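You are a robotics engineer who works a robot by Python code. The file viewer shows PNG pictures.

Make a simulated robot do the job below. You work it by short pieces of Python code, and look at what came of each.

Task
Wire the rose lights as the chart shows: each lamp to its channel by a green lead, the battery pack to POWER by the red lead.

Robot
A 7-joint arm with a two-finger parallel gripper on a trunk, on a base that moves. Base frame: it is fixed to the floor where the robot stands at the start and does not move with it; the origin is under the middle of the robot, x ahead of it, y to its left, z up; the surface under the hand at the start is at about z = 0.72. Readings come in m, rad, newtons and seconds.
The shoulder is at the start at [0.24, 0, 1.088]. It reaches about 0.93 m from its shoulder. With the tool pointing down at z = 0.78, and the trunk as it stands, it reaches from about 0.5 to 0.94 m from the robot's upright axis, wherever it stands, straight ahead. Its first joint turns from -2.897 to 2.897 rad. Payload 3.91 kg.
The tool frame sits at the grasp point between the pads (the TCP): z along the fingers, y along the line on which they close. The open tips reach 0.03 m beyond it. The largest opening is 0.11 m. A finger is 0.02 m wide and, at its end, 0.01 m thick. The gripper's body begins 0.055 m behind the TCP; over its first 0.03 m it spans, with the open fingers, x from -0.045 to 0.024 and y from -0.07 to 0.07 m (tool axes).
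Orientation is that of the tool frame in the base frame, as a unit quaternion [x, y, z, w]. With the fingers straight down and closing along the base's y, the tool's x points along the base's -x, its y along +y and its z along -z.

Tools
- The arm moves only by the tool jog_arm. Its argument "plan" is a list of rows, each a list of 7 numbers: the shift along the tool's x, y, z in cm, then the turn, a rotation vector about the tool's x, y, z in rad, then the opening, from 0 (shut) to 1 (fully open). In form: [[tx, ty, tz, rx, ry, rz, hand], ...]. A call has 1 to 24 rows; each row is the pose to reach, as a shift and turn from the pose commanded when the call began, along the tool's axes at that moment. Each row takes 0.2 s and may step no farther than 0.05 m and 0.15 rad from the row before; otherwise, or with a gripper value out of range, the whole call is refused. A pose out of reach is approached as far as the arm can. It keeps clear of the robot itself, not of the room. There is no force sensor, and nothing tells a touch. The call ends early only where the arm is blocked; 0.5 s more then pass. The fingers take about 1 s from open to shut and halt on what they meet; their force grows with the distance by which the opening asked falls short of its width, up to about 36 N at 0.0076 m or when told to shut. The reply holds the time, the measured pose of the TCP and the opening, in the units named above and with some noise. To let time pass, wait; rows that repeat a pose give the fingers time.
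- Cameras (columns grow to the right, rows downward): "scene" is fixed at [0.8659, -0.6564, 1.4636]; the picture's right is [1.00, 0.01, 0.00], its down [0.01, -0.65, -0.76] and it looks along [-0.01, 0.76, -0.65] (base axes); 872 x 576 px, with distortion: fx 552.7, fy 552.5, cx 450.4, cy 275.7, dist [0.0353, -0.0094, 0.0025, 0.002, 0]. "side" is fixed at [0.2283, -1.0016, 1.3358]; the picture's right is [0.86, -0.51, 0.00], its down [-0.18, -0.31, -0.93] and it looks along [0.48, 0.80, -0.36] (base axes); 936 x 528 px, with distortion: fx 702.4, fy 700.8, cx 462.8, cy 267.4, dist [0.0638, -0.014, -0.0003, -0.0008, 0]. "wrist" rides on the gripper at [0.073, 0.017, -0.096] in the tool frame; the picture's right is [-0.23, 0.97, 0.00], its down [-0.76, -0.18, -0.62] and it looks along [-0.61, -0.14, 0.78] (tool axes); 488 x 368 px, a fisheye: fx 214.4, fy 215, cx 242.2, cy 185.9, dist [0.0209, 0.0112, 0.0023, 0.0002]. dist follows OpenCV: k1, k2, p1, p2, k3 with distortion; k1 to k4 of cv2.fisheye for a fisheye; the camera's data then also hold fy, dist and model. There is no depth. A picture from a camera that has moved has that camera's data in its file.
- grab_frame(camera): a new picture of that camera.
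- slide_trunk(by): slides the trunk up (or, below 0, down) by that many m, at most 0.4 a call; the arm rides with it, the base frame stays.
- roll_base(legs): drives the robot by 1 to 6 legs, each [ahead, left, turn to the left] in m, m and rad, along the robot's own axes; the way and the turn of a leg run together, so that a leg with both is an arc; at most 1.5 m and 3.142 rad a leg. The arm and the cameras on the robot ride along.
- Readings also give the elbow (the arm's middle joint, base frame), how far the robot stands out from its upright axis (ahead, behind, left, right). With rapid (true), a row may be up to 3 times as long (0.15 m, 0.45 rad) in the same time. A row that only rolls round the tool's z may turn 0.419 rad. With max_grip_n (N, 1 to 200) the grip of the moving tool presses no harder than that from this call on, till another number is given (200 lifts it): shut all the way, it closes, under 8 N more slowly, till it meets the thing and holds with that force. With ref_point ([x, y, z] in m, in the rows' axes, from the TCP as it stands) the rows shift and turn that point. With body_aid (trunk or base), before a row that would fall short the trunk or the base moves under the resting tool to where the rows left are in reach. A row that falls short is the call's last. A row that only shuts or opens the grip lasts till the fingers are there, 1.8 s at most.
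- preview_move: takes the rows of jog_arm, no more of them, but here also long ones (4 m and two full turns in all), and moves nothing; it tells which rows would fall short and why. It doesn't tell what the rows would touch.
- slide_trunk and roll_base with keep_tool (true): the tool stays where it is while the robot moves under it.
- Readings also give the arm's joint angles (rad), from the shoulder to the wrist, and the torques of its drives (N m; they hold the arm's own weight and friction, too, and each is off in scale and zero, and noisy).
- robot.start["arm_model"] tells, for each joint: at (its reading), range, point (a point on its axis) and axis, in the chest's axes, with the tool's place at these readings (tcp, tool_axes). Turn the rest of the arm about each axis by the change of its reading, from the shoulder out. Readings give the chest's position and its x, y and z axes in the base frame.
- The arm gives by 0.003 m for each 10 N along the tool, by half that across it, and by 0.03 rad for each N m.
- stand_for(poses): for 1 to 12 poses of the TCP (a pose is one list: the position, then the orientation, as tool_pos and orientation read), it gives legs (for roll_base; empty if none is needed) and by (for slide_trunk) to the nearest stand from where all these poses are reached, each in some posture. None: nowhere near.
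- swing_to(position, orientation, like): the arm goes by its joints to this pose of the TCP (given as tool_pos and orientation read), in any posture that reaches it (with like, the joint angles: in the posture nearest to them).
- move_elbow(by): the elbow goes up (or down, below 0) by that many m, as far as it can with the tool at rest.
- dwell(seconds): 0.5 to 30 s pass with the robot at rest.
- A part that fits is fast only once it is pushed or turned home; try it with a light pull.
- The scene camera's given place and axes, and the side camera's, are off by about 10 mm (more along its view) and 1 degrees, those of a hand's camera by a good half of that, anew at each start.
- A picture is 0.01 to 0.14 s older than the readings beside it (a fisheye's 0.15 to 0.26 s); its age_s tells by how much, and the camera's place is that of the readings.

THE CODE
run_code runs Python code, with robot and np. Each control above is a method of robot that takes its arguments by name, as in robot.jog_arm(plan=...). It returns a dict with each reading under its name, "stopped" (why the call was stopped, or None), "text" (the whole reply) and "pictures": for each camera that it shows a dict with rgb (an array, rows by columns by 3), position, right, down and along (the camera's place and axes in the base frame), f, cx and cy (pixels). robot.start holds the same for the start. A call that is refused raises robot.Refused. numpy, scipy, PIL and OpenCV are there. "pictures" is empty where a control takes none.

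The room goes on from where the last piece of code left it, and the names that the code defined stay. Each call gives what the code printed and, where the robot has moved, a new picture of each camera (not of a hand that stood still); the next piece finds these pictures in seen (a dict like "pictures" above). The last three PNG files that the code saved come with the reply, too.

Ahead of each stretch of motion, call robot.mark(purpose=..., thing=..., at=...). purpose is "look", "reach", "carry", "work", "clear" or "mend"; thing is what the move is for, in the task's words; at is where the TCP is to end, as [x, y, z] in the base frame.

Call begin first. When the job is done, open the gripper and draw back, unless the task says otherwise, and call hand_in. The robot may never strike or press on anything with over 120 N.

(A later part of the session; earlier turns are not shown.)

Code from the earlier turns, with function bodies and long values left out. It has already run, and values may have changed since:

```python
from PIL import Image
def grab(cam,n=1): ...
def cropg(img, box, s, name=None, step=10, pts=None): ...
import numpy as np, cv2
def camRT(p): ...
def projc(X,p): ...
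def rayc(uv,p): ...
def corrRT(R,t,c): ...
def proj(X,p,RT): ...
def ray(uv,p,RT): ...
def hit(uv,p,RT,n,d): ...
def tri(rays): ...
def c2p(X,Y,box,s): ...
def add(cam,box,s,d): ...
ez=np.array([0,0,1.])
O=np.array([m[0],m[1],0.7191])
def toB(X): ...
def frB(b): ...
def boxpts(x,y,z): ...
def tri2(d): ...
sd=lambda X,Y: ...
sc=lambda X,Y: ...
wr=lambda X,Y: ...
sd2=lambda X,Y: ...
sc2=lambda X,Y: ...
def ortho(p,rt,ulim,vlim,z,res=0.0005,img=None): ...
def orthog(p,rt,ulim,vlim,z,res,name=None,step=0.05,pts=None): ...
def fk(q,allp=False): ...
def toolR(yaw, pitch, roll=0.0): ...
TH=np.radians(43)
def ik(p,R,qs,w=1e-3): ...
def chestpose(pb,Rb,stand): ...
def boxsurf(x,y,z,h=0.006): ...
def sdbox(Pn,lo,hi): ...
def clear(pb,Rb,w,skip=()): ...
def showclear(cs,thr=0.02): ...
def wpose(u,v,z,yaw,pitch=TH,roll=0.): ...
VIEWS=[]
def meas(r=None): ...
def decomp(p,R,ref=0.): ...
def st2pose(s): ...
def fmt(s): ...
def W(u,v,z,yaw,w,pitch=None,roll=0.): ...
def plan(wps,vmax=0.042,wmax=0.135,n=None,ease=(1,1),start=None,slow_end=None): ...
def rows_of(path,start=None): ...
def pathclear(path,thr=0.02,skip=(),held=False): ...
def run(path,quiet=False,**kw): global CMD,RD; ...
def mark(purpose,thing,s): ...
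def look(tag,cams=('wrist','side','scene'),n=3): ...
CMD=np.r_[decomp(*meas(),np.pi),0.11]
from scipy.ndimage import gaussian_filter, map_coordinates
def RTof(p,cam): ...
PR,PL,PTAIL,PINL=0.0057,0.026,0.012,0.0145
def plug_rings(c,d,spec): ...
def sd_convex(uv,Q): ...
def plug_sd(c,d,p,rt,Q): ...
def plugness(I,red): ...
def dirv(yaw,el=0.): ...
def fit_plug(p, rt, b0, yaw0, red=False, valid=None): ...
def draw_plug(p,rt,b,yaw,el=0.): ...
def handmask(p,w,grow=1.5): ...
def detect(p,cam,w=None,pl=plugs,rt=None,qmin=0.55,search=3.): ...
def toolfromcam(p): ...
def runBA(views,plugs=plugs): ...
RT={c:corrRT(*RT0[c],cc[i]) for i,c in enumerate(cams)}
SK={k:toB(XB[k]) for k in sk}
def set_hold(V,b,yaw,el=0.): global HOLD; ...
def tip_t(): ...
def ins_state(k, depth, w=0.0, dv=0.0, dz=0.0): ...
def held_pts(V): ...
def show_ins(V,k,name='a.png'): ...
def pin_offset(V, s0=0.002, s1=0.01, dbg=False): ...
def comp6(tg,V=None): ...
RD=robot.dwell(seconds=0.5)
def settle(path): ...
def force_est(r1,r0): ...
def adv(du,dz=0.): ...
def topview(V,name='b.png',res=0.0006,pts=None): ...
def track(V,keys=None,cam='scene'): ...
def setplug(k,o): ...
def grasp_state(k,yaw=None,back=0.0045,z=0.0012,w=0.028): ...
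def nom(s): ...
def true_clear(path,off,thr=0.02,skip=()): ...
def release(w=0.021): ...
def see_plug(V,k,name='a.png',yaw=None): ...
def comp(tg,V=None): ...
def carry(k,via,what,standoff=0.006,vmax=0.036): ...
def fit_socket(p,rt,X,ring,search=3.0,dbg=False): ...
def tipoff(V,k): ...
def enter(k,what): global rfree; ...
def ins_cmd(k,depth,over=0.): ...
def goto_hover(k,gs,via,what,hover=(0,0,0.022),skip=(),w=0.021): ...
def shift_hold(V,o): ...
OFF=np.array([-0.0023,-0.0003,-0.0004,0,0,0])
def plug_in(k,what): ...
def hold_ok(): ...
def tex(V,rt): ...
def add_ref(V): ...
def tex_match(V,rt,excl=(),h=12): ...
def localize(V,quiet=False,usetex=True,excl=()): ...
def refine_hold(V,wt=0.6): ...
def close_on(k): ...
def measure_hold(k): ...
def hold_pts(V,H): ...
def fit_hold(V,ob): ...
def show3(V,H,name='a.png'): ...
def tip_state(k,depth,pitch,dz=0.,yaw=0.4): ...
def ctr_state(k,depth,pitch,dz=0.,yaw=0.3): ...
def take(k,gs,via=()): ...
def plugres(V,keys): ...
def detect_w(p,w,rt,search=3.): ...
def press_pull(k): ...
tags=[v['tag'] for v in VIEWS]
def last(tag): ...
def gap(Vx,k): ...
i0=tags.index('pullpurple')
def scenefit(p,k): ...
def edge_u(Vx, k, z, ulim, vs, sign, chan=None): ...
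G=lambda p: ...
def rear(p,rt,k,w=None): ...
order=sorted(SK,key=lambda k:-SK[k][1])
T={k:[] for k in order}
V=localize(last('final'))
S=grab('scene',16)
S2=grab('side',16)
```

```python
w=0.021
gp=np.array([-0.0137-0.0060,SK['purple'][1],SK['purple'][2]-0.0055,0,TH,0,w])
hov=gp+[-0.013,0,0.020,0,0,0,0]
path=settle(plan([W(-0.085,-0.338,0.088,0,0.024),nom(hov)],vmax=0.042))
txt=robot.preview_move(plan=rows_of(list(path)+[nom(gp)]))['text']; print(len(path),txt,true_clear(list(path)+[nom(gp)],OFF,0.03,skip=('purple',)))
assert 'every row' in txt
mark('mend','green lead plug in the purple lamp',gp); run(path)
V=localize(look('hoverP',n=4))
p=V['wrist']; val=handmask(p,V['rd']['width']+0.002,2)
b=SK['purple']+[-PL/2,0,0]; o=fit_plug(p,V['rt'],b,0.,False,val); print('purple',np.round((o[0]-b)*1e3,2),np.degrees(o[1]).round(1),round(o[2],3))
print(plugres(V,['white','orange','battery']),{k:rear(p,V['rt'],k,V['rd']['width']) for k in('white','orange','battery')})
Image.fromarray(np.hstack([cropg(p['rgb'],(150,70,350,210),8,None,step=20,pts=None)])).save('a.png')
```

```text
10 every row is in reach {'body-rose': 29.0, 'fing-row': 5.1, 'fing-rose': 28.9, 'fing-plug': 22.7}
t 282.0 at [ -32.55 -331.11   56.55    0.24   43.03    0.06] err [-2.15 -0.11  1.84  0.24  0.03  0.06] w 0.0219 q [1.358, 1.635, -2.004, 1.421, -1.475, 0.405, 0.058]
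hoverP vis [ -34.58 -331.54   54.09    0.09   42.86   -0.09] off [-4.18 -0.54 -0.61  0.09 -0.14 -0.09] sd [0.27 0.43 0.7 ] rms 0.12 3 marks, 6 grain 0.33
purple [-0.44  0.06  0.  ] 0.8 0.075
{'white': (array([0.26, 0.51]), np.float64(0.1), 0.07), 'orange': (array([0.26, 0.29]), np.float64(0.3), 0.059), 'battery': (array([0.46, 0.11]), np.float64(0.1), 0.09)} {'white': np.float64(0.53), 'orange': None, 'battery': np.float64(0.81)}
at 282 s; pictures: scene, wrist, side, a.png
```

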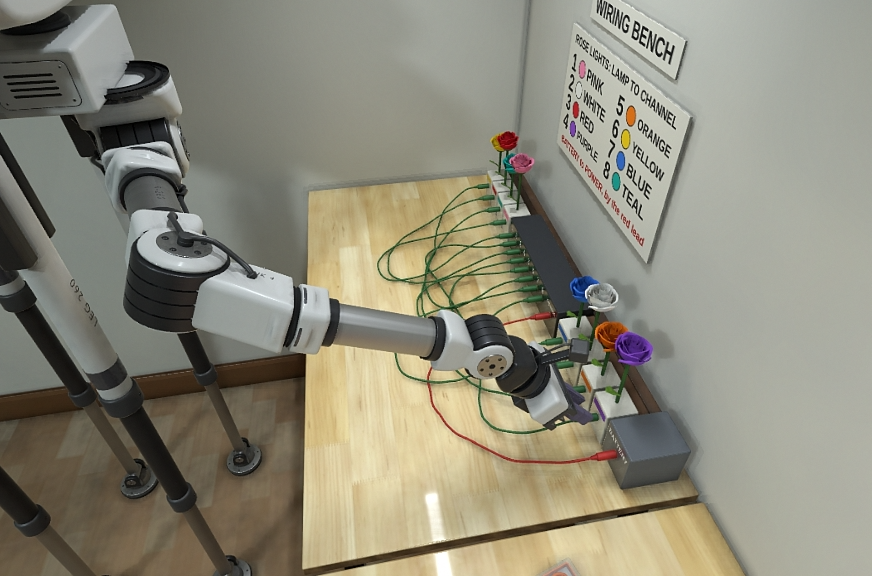

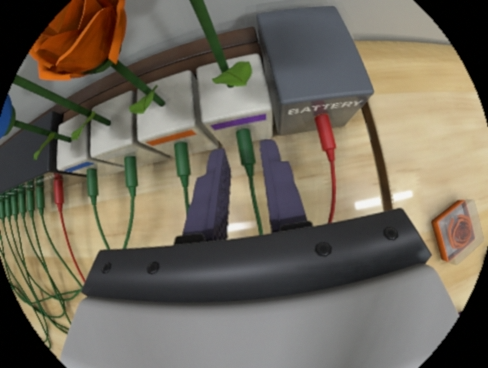

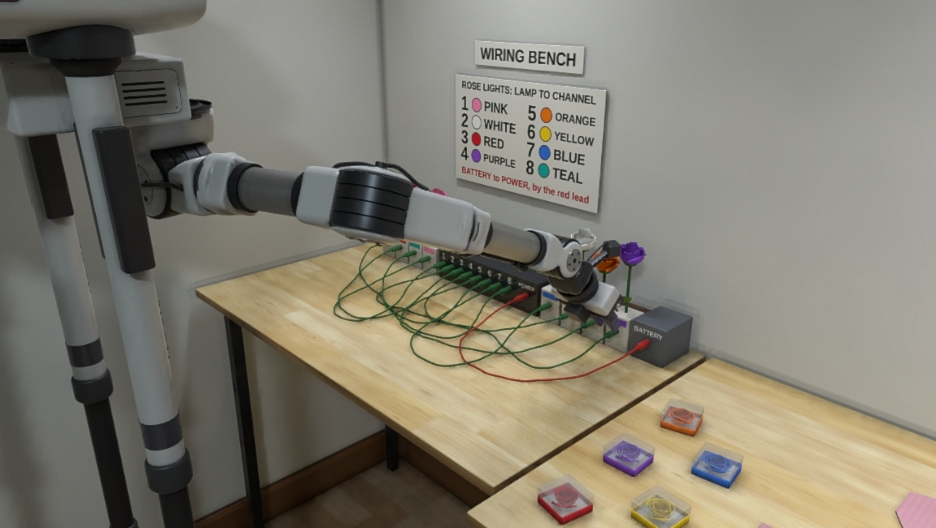

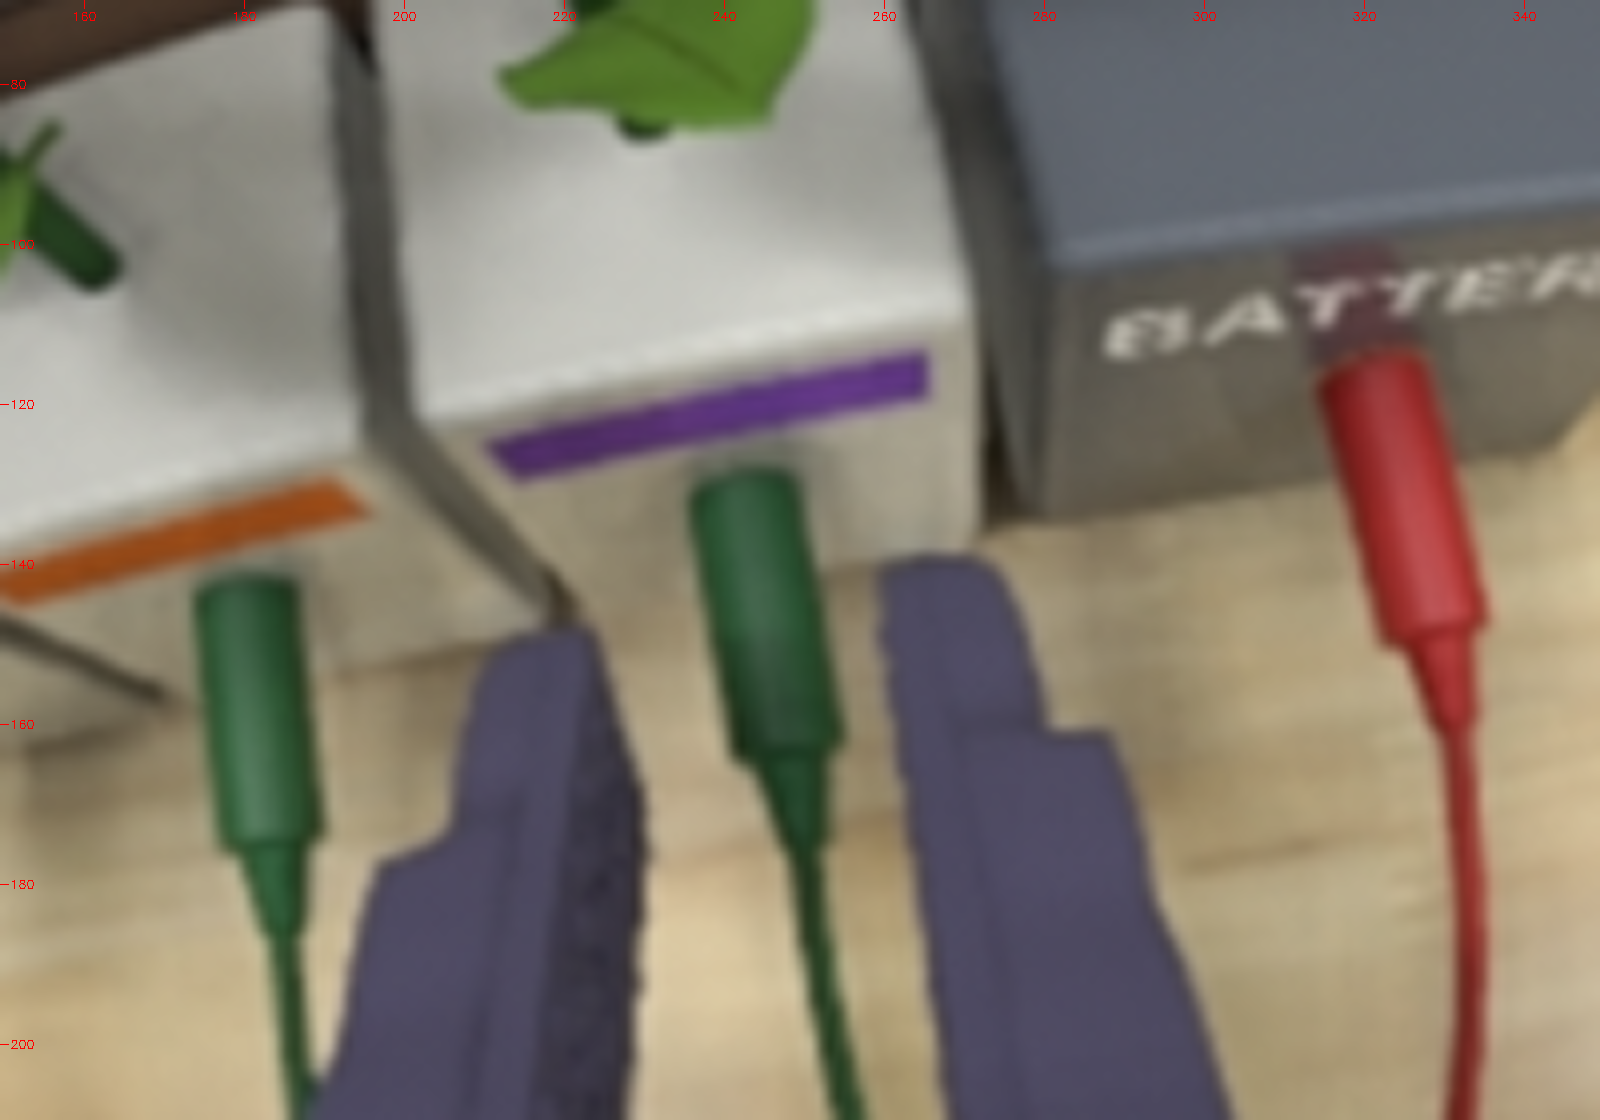

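```python
g=comp6(gp,V); g[0]-=0.0004
path=list(plan([g],vmax=0.012)); s=path[-1].copy(); s[6]=0
run(settle(path)[:-1].tolist()+[s,s]) if False else run([np.array(x) for x in list(path)+[s,s]])
V0p=localize(look('gripP',n=3)); r0=RD; base=CMD.copy()
def pdepth(Vx):
    return round(edge_u(Vx,'purple',0.0398+0.0057,(-0.005,0.003),(-0.001,0,0.001),-1,G),2),tuple(map(float,gap(Vx,'purple'))),np.round(Vx['st'][:3]*1e3,2)
print('gripped',pdepth(V0p))
assert 0.009<RD['width']<0.012 and abs(V0p['st'][0]+0.0197)<0.003 and abs(V0p['st'][2]-gp[2])<0.002
def at(d): s=base.copy(); s[0]+=d; s[2]-=0.33*d; return s
mark('work','green lead plug in the purple lamp',gp)
run([at(0.0015),at(0.0035),at(0.0050),at(0.0056),at(0.0056)],quiet=True); print('press',force_est(RD,r0))
V1p=localize(look('pressP',cams=('wrist',),n=3),quiet=True); print('pressed',pdepth(V1p),fmt(V1p['off']))
Image.fromarray(np.hstack([cropg(x['wrist']['rgb'],(200,110,290,195),9,None,step=10) for x in (V0p,V1p)])).save('a.png')
```

```text
t 284.3 at [ -15.76 -329.83   35.55    0.24   43.03    0.06] err [ 0.16  0.93  0.63  0.33 -0.11 -0.04] w 0.0105 q [1.307, 1.583, -2.005, 1.339, -1.466, 0.401, 0.021]
gripP vis [ -17.68 -330.76   33.28    0.22   42.97   -0.07] off [-1.76  0.   -1.63  0.31 -0.17 -0.16] sd [0.26 0.43 0.71] rms 0.07 3 marks, 4 grain 0.47
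gripped (np.float64(-0.32), (136.69, 140.81, 4.12), array([ -17.68, -330.76,   33.28]))
press [ 8.9 -3.7 -4.5]
pressed (np.float64(1.04), (138.33, 140.72, 2.4), array([ -16.6 , -330.95,   33.16])) [-6.28 -0.19  0.09  0.41 -0.41 -0.03]
at 285 s; pictures: scene, wrist, side, a.png
```

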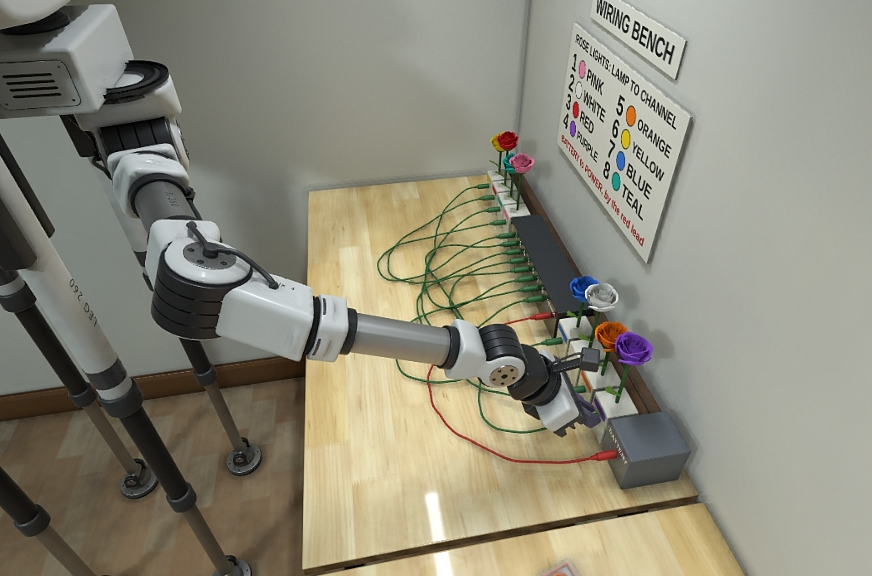

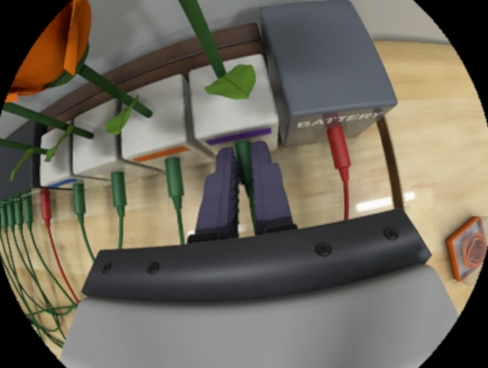

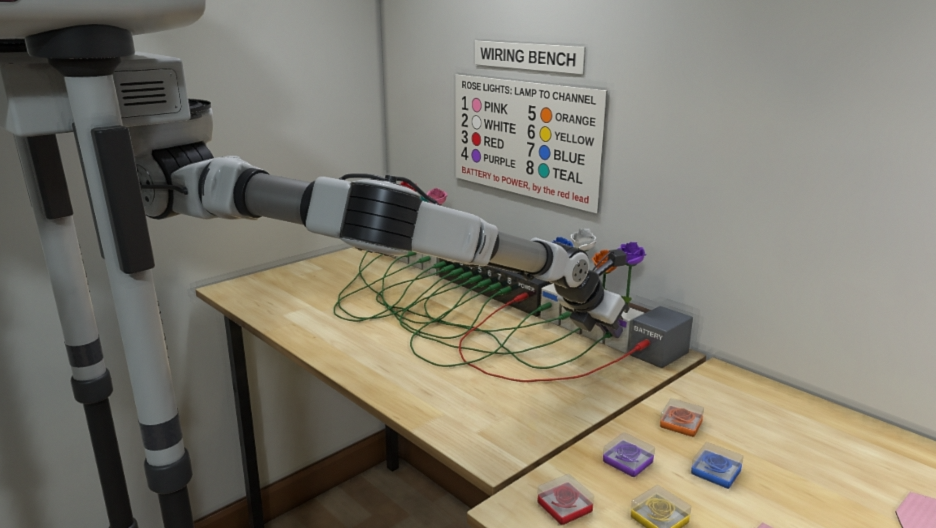

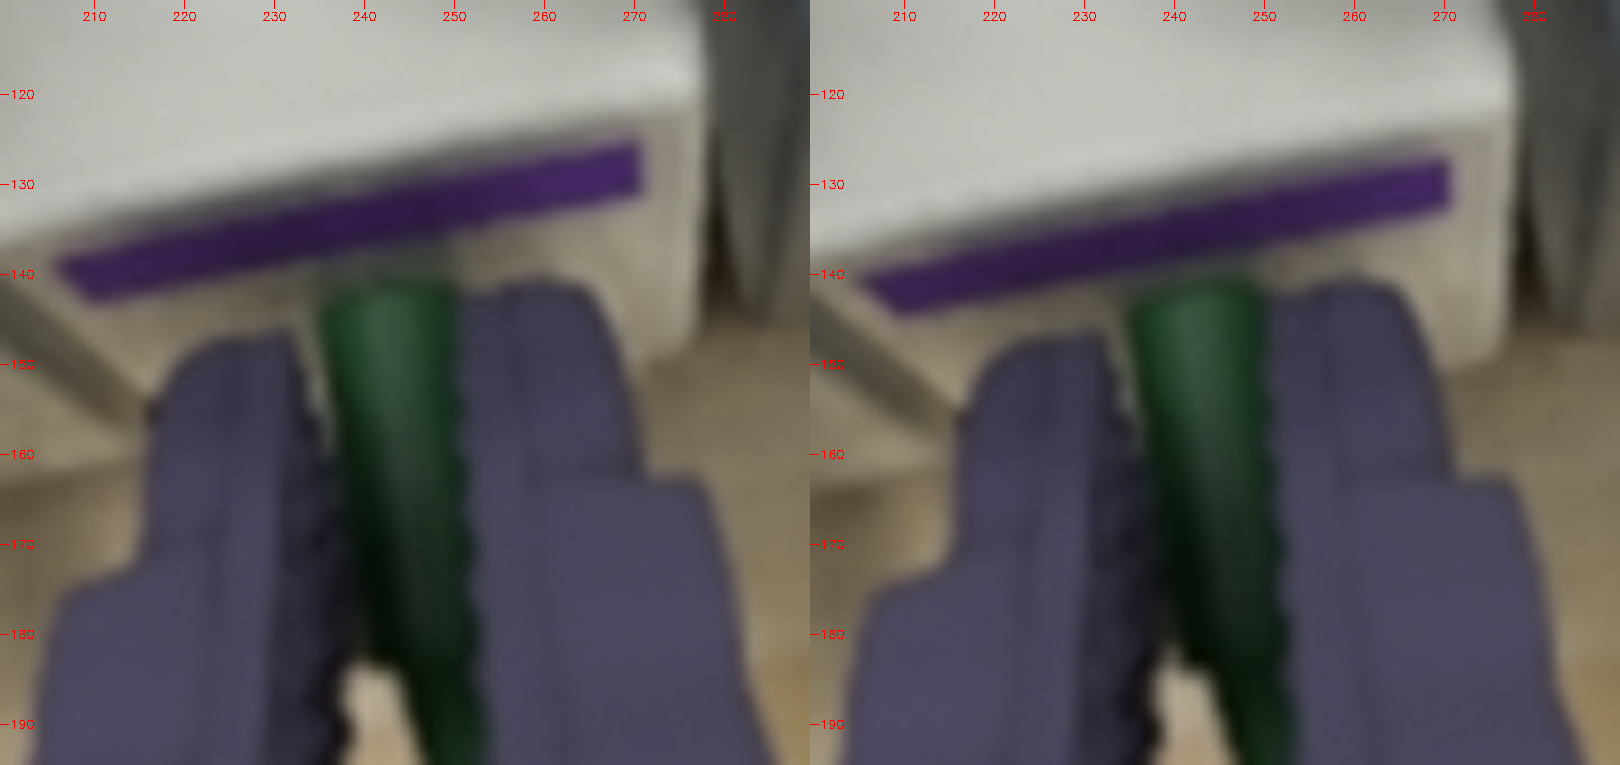

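```python
run([at(0.0068),at(0.0073),at(0.0073)],quiet=True); print('press',force_est(RD,r0))
V2p=localize(look('pressP2',cams=('wrist',),n=3),quiet=True); print('pressed',pdepth(V2p),fmt(V2p['off']))
run([at(0.0040),at(0.0010),at(-0.0001),at(-0.0002),at(-0.0002)],quiet=True); print('pull',force_est(RD,r0))
V3p=localize(look('pullP',cams=('wrist',),n=3),quiet=True); print('pulled',pdepth(V3p),fmt(V3p['off']))
Image.fromarray(np.hstack([cropg(x['wrist']['rgb'],(200,110,290,195),9,None,step=10) for x in (V2p,V3p)])).save('a.png')
```

```text
press [12.  -3.3 -5.4]
pressed (np.float64(1.03), (138.9, 140.94, 2.03), array([ -16.42, -331.04,   33.  ])) [-7.8  -0.27  0.5   0.44 -0.59 -0.01]
pull [-3.6  0.3 -1. ]
pulled (np.float64(0.79), (138.31, 140.86, 2.56), array([ -16.62, -331.04,   32.91])) [-0.5  -0.28 -2.07  0.21 -0.05 -0.21]
at 287 s; pictures: scene, wrist, side, a.png
```

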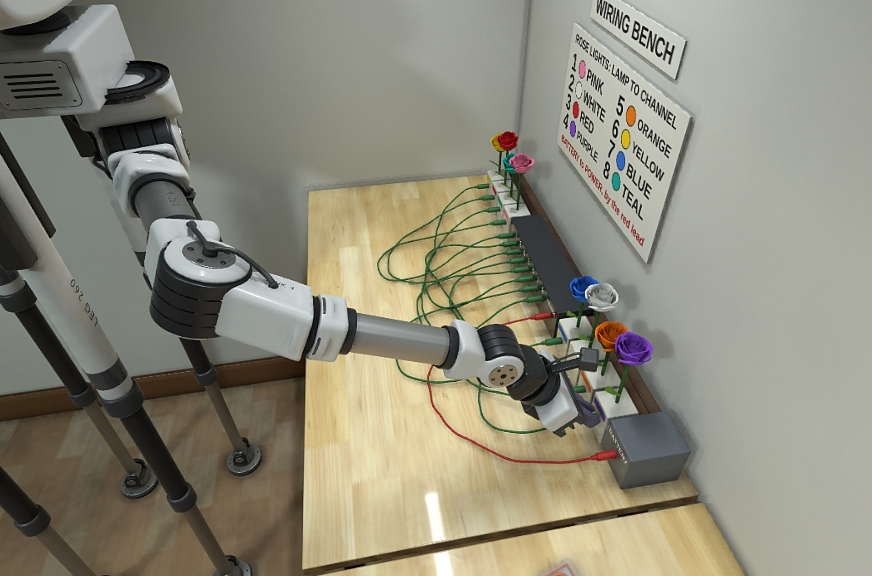

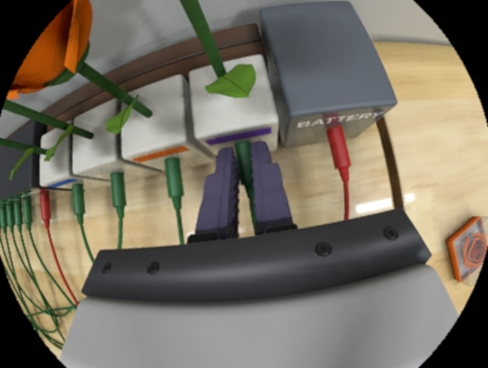

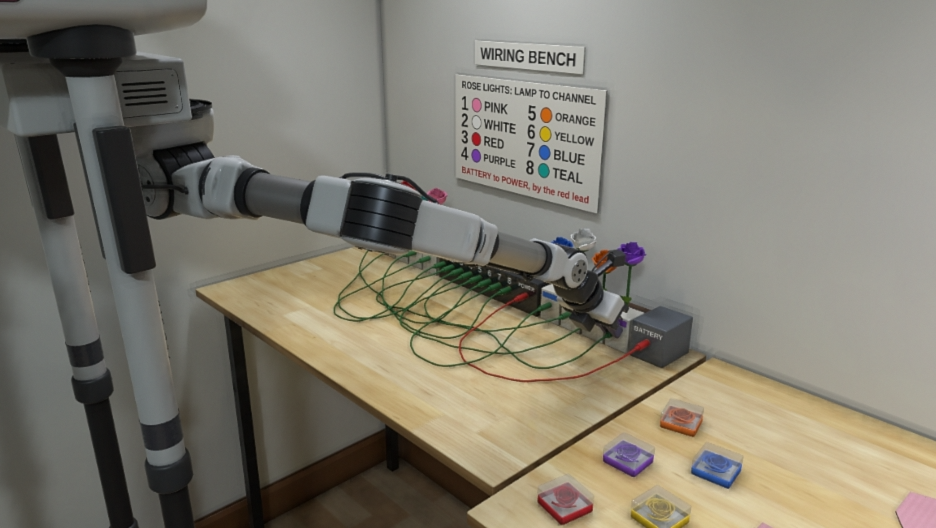

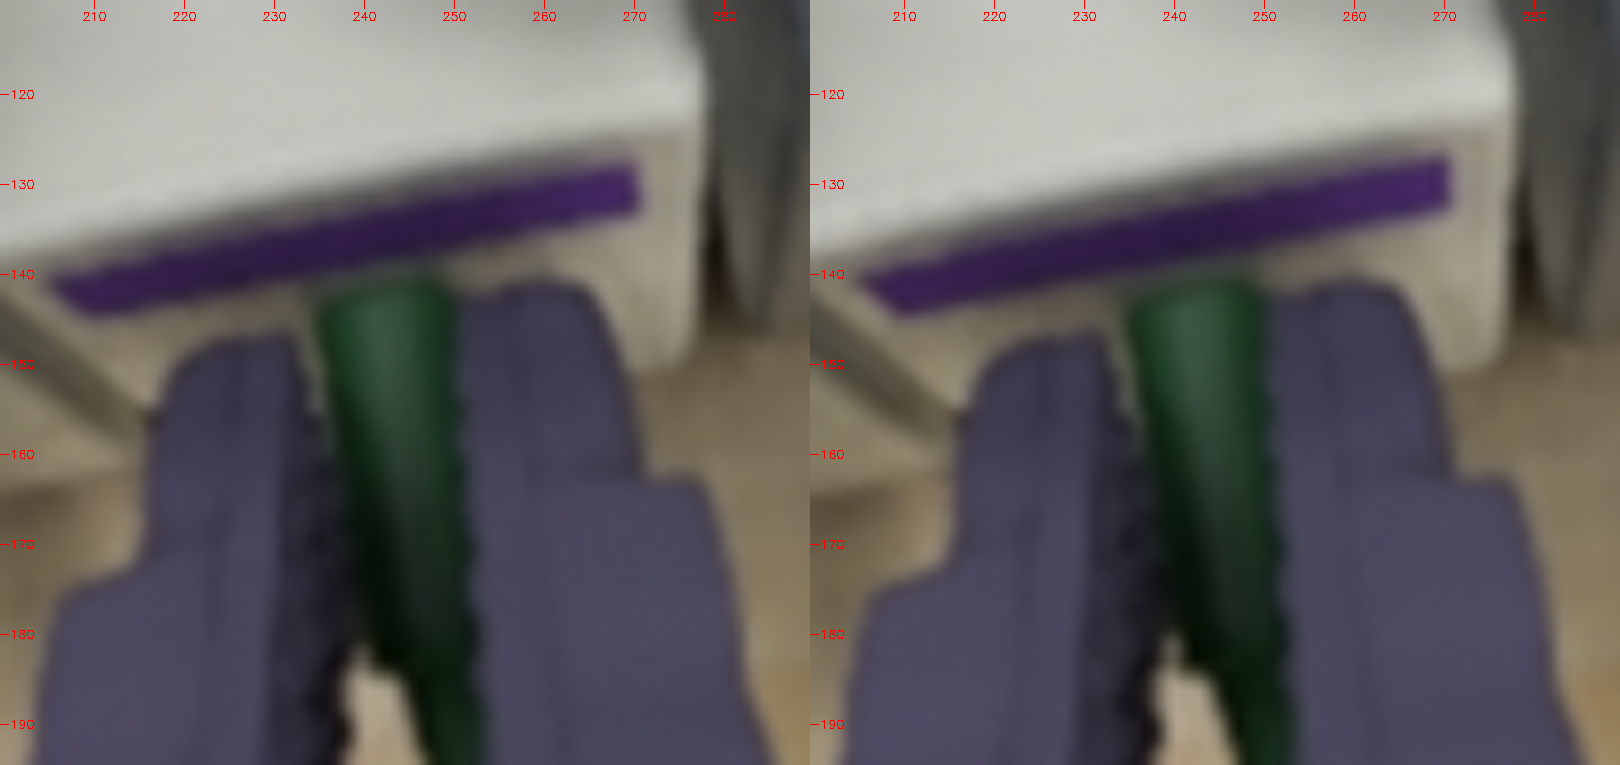

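```python
w=0.024
n=at(0.0040); op=n.copy(); op[6]=w
end=W(-0.235,-0.345,0.155,0,0.09)
path=plan([op+[-0.022,0,0.029,0,0,0,0],W(-0.115,-0.333,0.112,0,0.05),end],vmax=0.045,start=op)
txt=robot.preview_move(plan=rows_of(path))['text']; print(len(path),txt,true_clear(path,OFF,0.03,skip=('purple',)))
assert 'every row' in txt
mark('clear','green lead plug in the purple lamp',end)
run([at(0.0025),n,n,op],quiet=True); run(path)
V=localize(look('final2',n=8)); topview(V)
S=grab('scene',16)
print({k:tuple(map(float,scenefit(S,k))) for k in ('yellow','red','pink','white','orange','purple','battery')})
print({k:rear(S,RT['scene'],k) for k in order})
print(plugres(V,['blue','white','orange','purple','battery']))
a=orthog(S,RT['scene'],(-0.06,0.015),(-0.03,0.40),0.0398,0.00026,None); b=orthog(S,RT['scene'],(-0.06,0.015),(-0.43,0.0),0.0398,0.00026,None)
a=np.asarray(a); b=np.asarray(b); n_=min(a.shape[1],b.shape[1]); Image.fromarray(np.vstack([a[:,:n_],b[:,:n_]])).save('a.png')
```

```text
8 every row is in reach {'body-rose': 28.1, 'fing-row': 3.8, 'fing-rose': 26.8, 'fing-plug': 24.9}
t 290.6 at [-235.1  -343.75  152.44   -0.14   43.     -0.28] err [-0.1   1.25 -2.56 -0.14 -0.   -0.28] w 0.0896 q [1.948, 1.874, -1.878, 1.988, -1.354, 0.424, -0.07]
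final2 vis [-235.33 -344.45  150.89   -0.19   43.27   -0.31] off [-0.33  0.55 -4.11 -0.19  0.27 -0.31] sd [0.37 0.41 0.5 ] rms 0.18 2 marks, 105 grain 0.33
{'yellow': (-0.8, 0.08), 'red': (-0.14, 0.09), 'pink': (0.01, 0.08), 'white': (0.13, 0.07), 'orange': (0.44, 0.07), 'purple': (0.19, 0.07), 'battery': (0.1, 0.1)}
{'yellow': np.float64(0.99), 'red': np.float64(1.06), 'teal': np.float64(-0.12), 'pink': np.float64(-0.56), 'c1': np.float64(-0.66), 'c2': np.float64(-0.5), 'c3': np.float64(-1.16), 'c4': np.float64(-0.99), 'c5': np.float64(-0.3), 'c6': np.float64(-0.01), 'c7': np.float64(0.35), 'c8': np.float64(0.0), 'power': np.float64(0.1), 'blue': np.float64(0.05), 'white': np.float64(0.04), 'orange': np.float64(0.41), 'purple': np.float64(0.64), 'battery': np.float64(0.97)}
{'blue': (array([-0.57,  1.  ]), np.float64(-1.5), 0.116), 'white': (array([-0.33,  0.48]), np.float64(-0.5), 0.092), 'orange': (array([-0.23,  0.21]), np.float64(-0.3), 0.083), 'purple': (array([-0.53,  0.23]), np.float64(-0.2), 0.074), 'battery': (array([-0.46,  0.03]), np.float64(0.7), 0.081)}
at 291 s; pictures: scene, wrist, side, b.png, a.png
```

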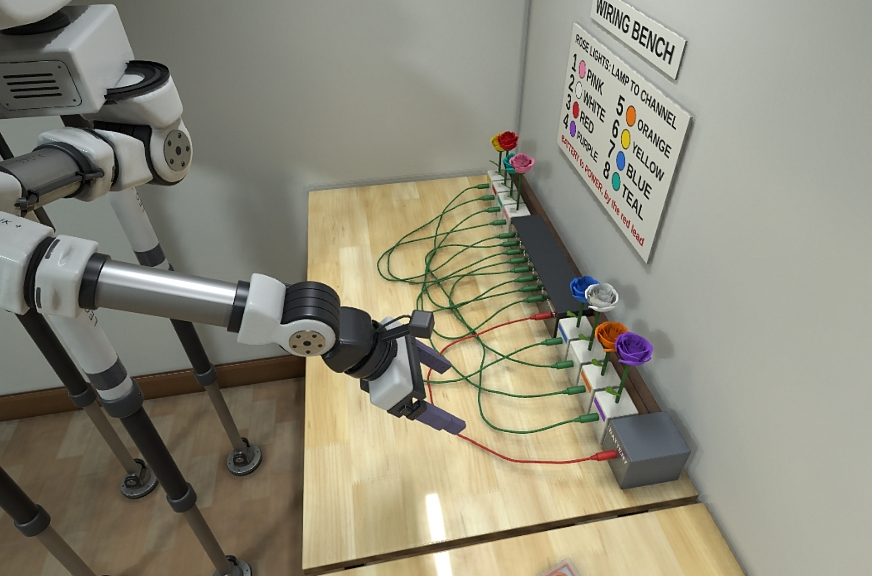

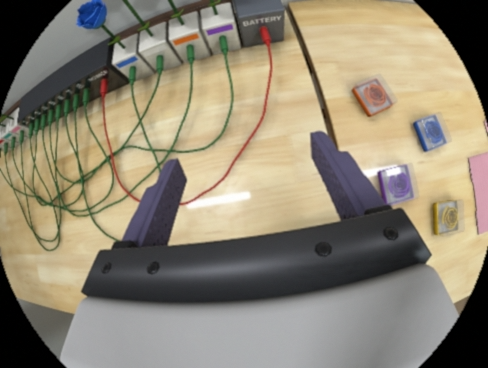

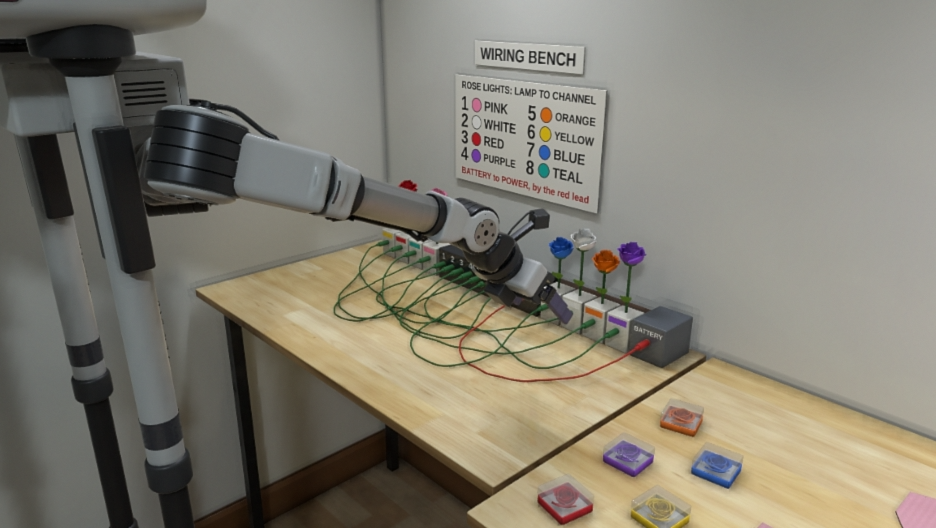

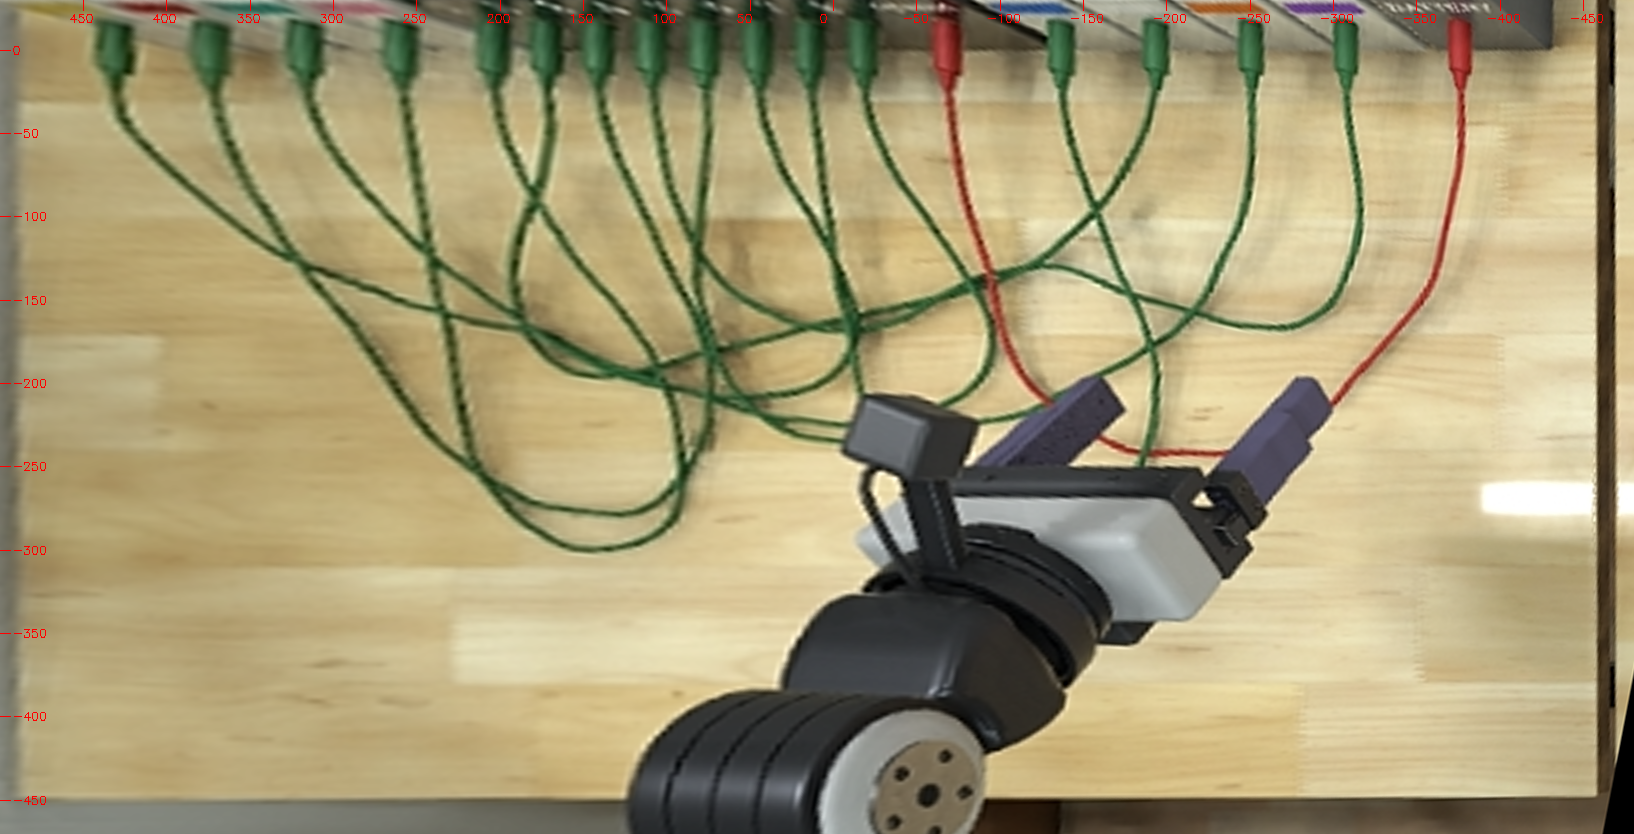

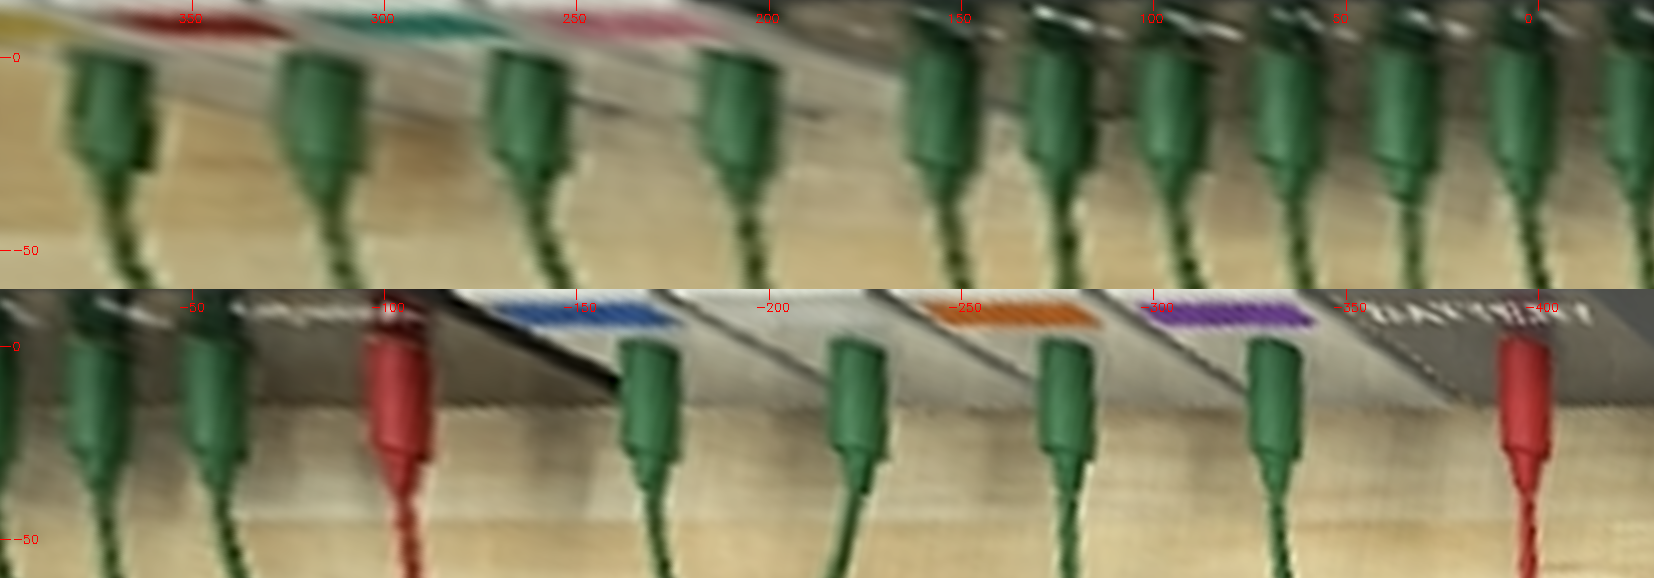

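```python
def rear2(p,rt,k):
    red=k in('power','battery'); b=SK[k]+[-PL/2,0,0]; c=proj(frB(b),p,rt)[0]; H,Wd=p['rgb'].shape[:2]
    yy,xx=np.mgrid[:H,:Wd]; val=np.zeros(yy.shape,bool); m=(abs(xx-c[0])<45)&(abs(yy-c[1])<45)
    X=toB(hit(np.stack([xx[m],yy[m]],1).astype(float),p,rt,ez,O[2]+SK[k][2])); val[m]=(X[:,0]<-0.008)&(abs(X[:,1]-SK[k][1])<0.015)
    o=fit_plug(p,rt,b,0.,red,val); return (round(float(-(o[0]-b)[0]*1e3),2),round(o[2],2))
for tag,k in (('prec1','c2'),('prec3','c4'),('prec5','c6'),('prec7','c8'),('pullc1','c2'),('pullc3','c4'),('pullc5','c6'),('pullc7','c8')):
    Vx=last(tag); print(tag,k,rear2(Vx['wrist'],Vx['rt'],k))
for tag,ks in (('preblue',['c5','c6','c7','c8','power']),('inblue',['c5','c6','c7','c8','power']),('pullblue',['c5','c6','c7','c8','power']),('prec1',['c4','c5','c6','c7']),('pullc1',['c4','c5','c6','c7'])):
    Vx=last(tag); print(tag,{k:rear2(Vx['wrist'],Vx['rt'],k) for k in ks})
Vx=last('pullblue'); Vy=last('preblue')
a=orthog(Vx['wrist'],Vx['rt'],(-0.05,0.012),(-0.125,0.055),0.0398,0.00012,None); b=orthog(Vy['wrist'],Vy['rt'],(-0.05,0.012),(-0.125,0.055),0.0398,0.00012,None)
Image.fromarray(np.vstack([np.asarray(a),np.asarray(b)])).save('a.png')
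```

```text
prec1 c2 (0.58, 0.06)
prec3 c4 (0.85, 0.06)
prec5 c6 (0.75, 0.07)
prec7 c8 (1.03, 0.07)
pullc1 c2 (0.83, 0.05)
pullc3 c4 (1.02, 0.05)
pullc5 c6 (1.17, 0.06)
pullc7 c8 (0.97, 0.05)
preblue {'c5': (0.05, 0.06), 'c6': (0.46, 0.05), 'c7': (0.54, 0.06), 'c8': (0.91, 0.06), 'power': (0.56, 0.07)}
inblue {'c5': (0.45, 0.07), 'c6': (0.81, 0.05), 'c7': (0.77, 0.06), 'c8': (1.35, 0.06), 'power': (0.94, 0.07)}
pullblue {'c5': (-0.16, 0.08), 'c6': (0.8, 0.06), 'c7': (0.72, 0.06), 'c8': (1.56, 0.05), 'power': (1.38, 0.07)}
prec1 {'c4': (0.91, 0.06), 'c5': (0.8, 0.06), 'c6': (0.76, 0.06), 'c7': (1.36, 0.06)}
pullc1 {'c4': (0.78, 0.05), 'c5': (1.02, 0.05), 'c6': (1.05, 0.06), 'c7': (1.18, 0.06)}
at 291 s; pictures: a.png
```

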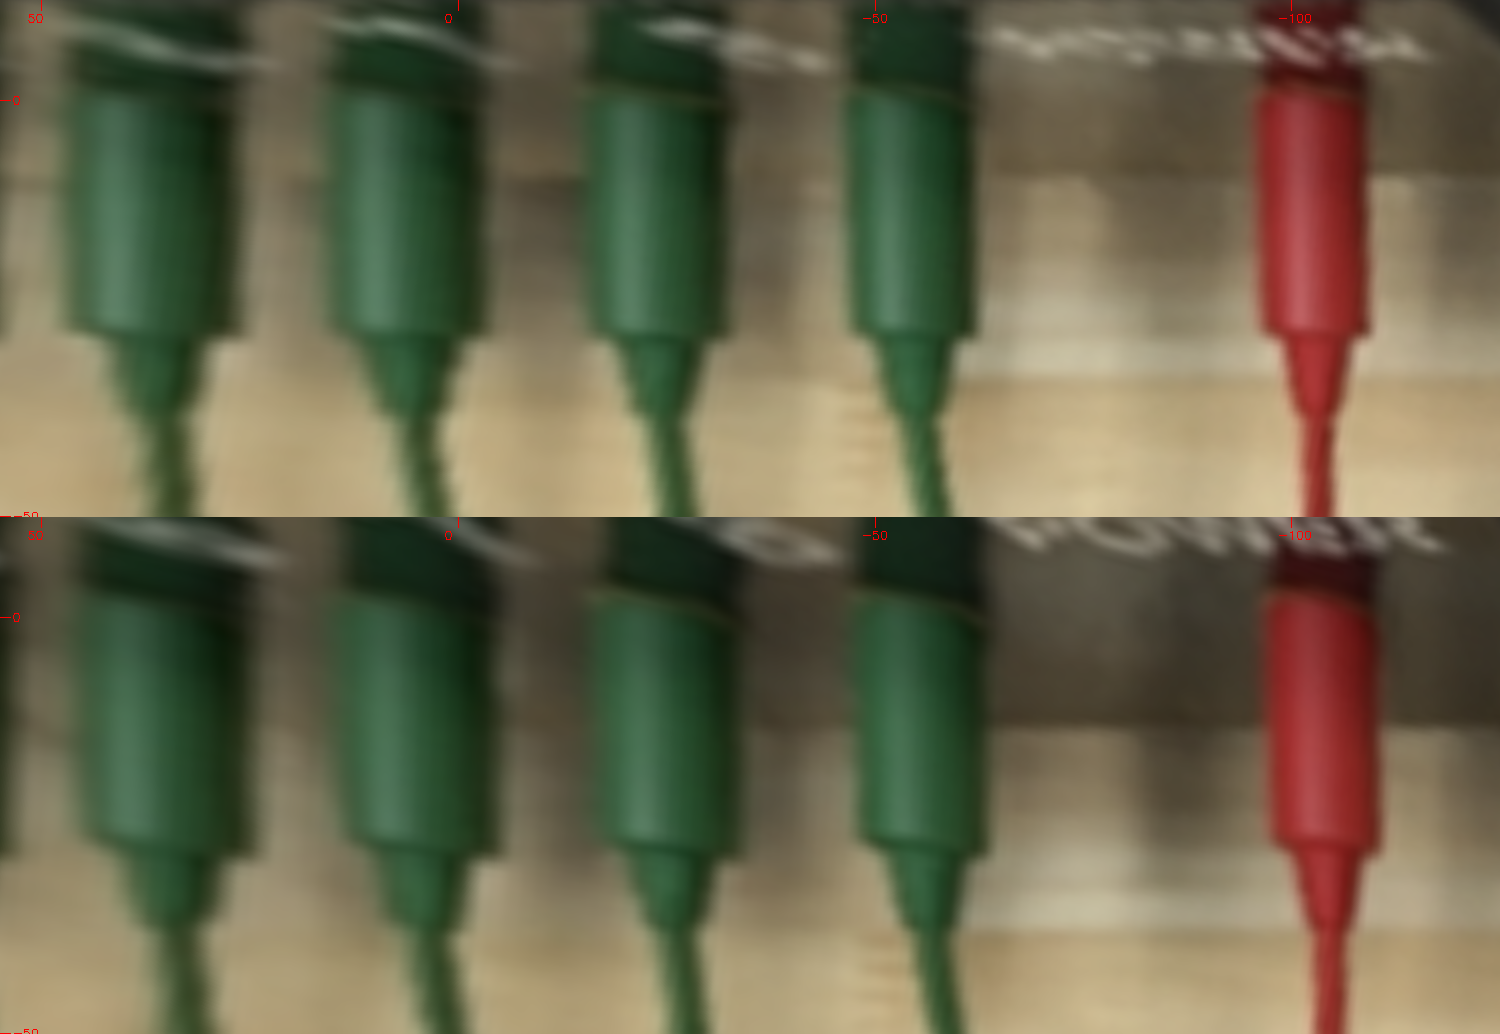

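Request:
hand_in()

```text
Handed in.
```

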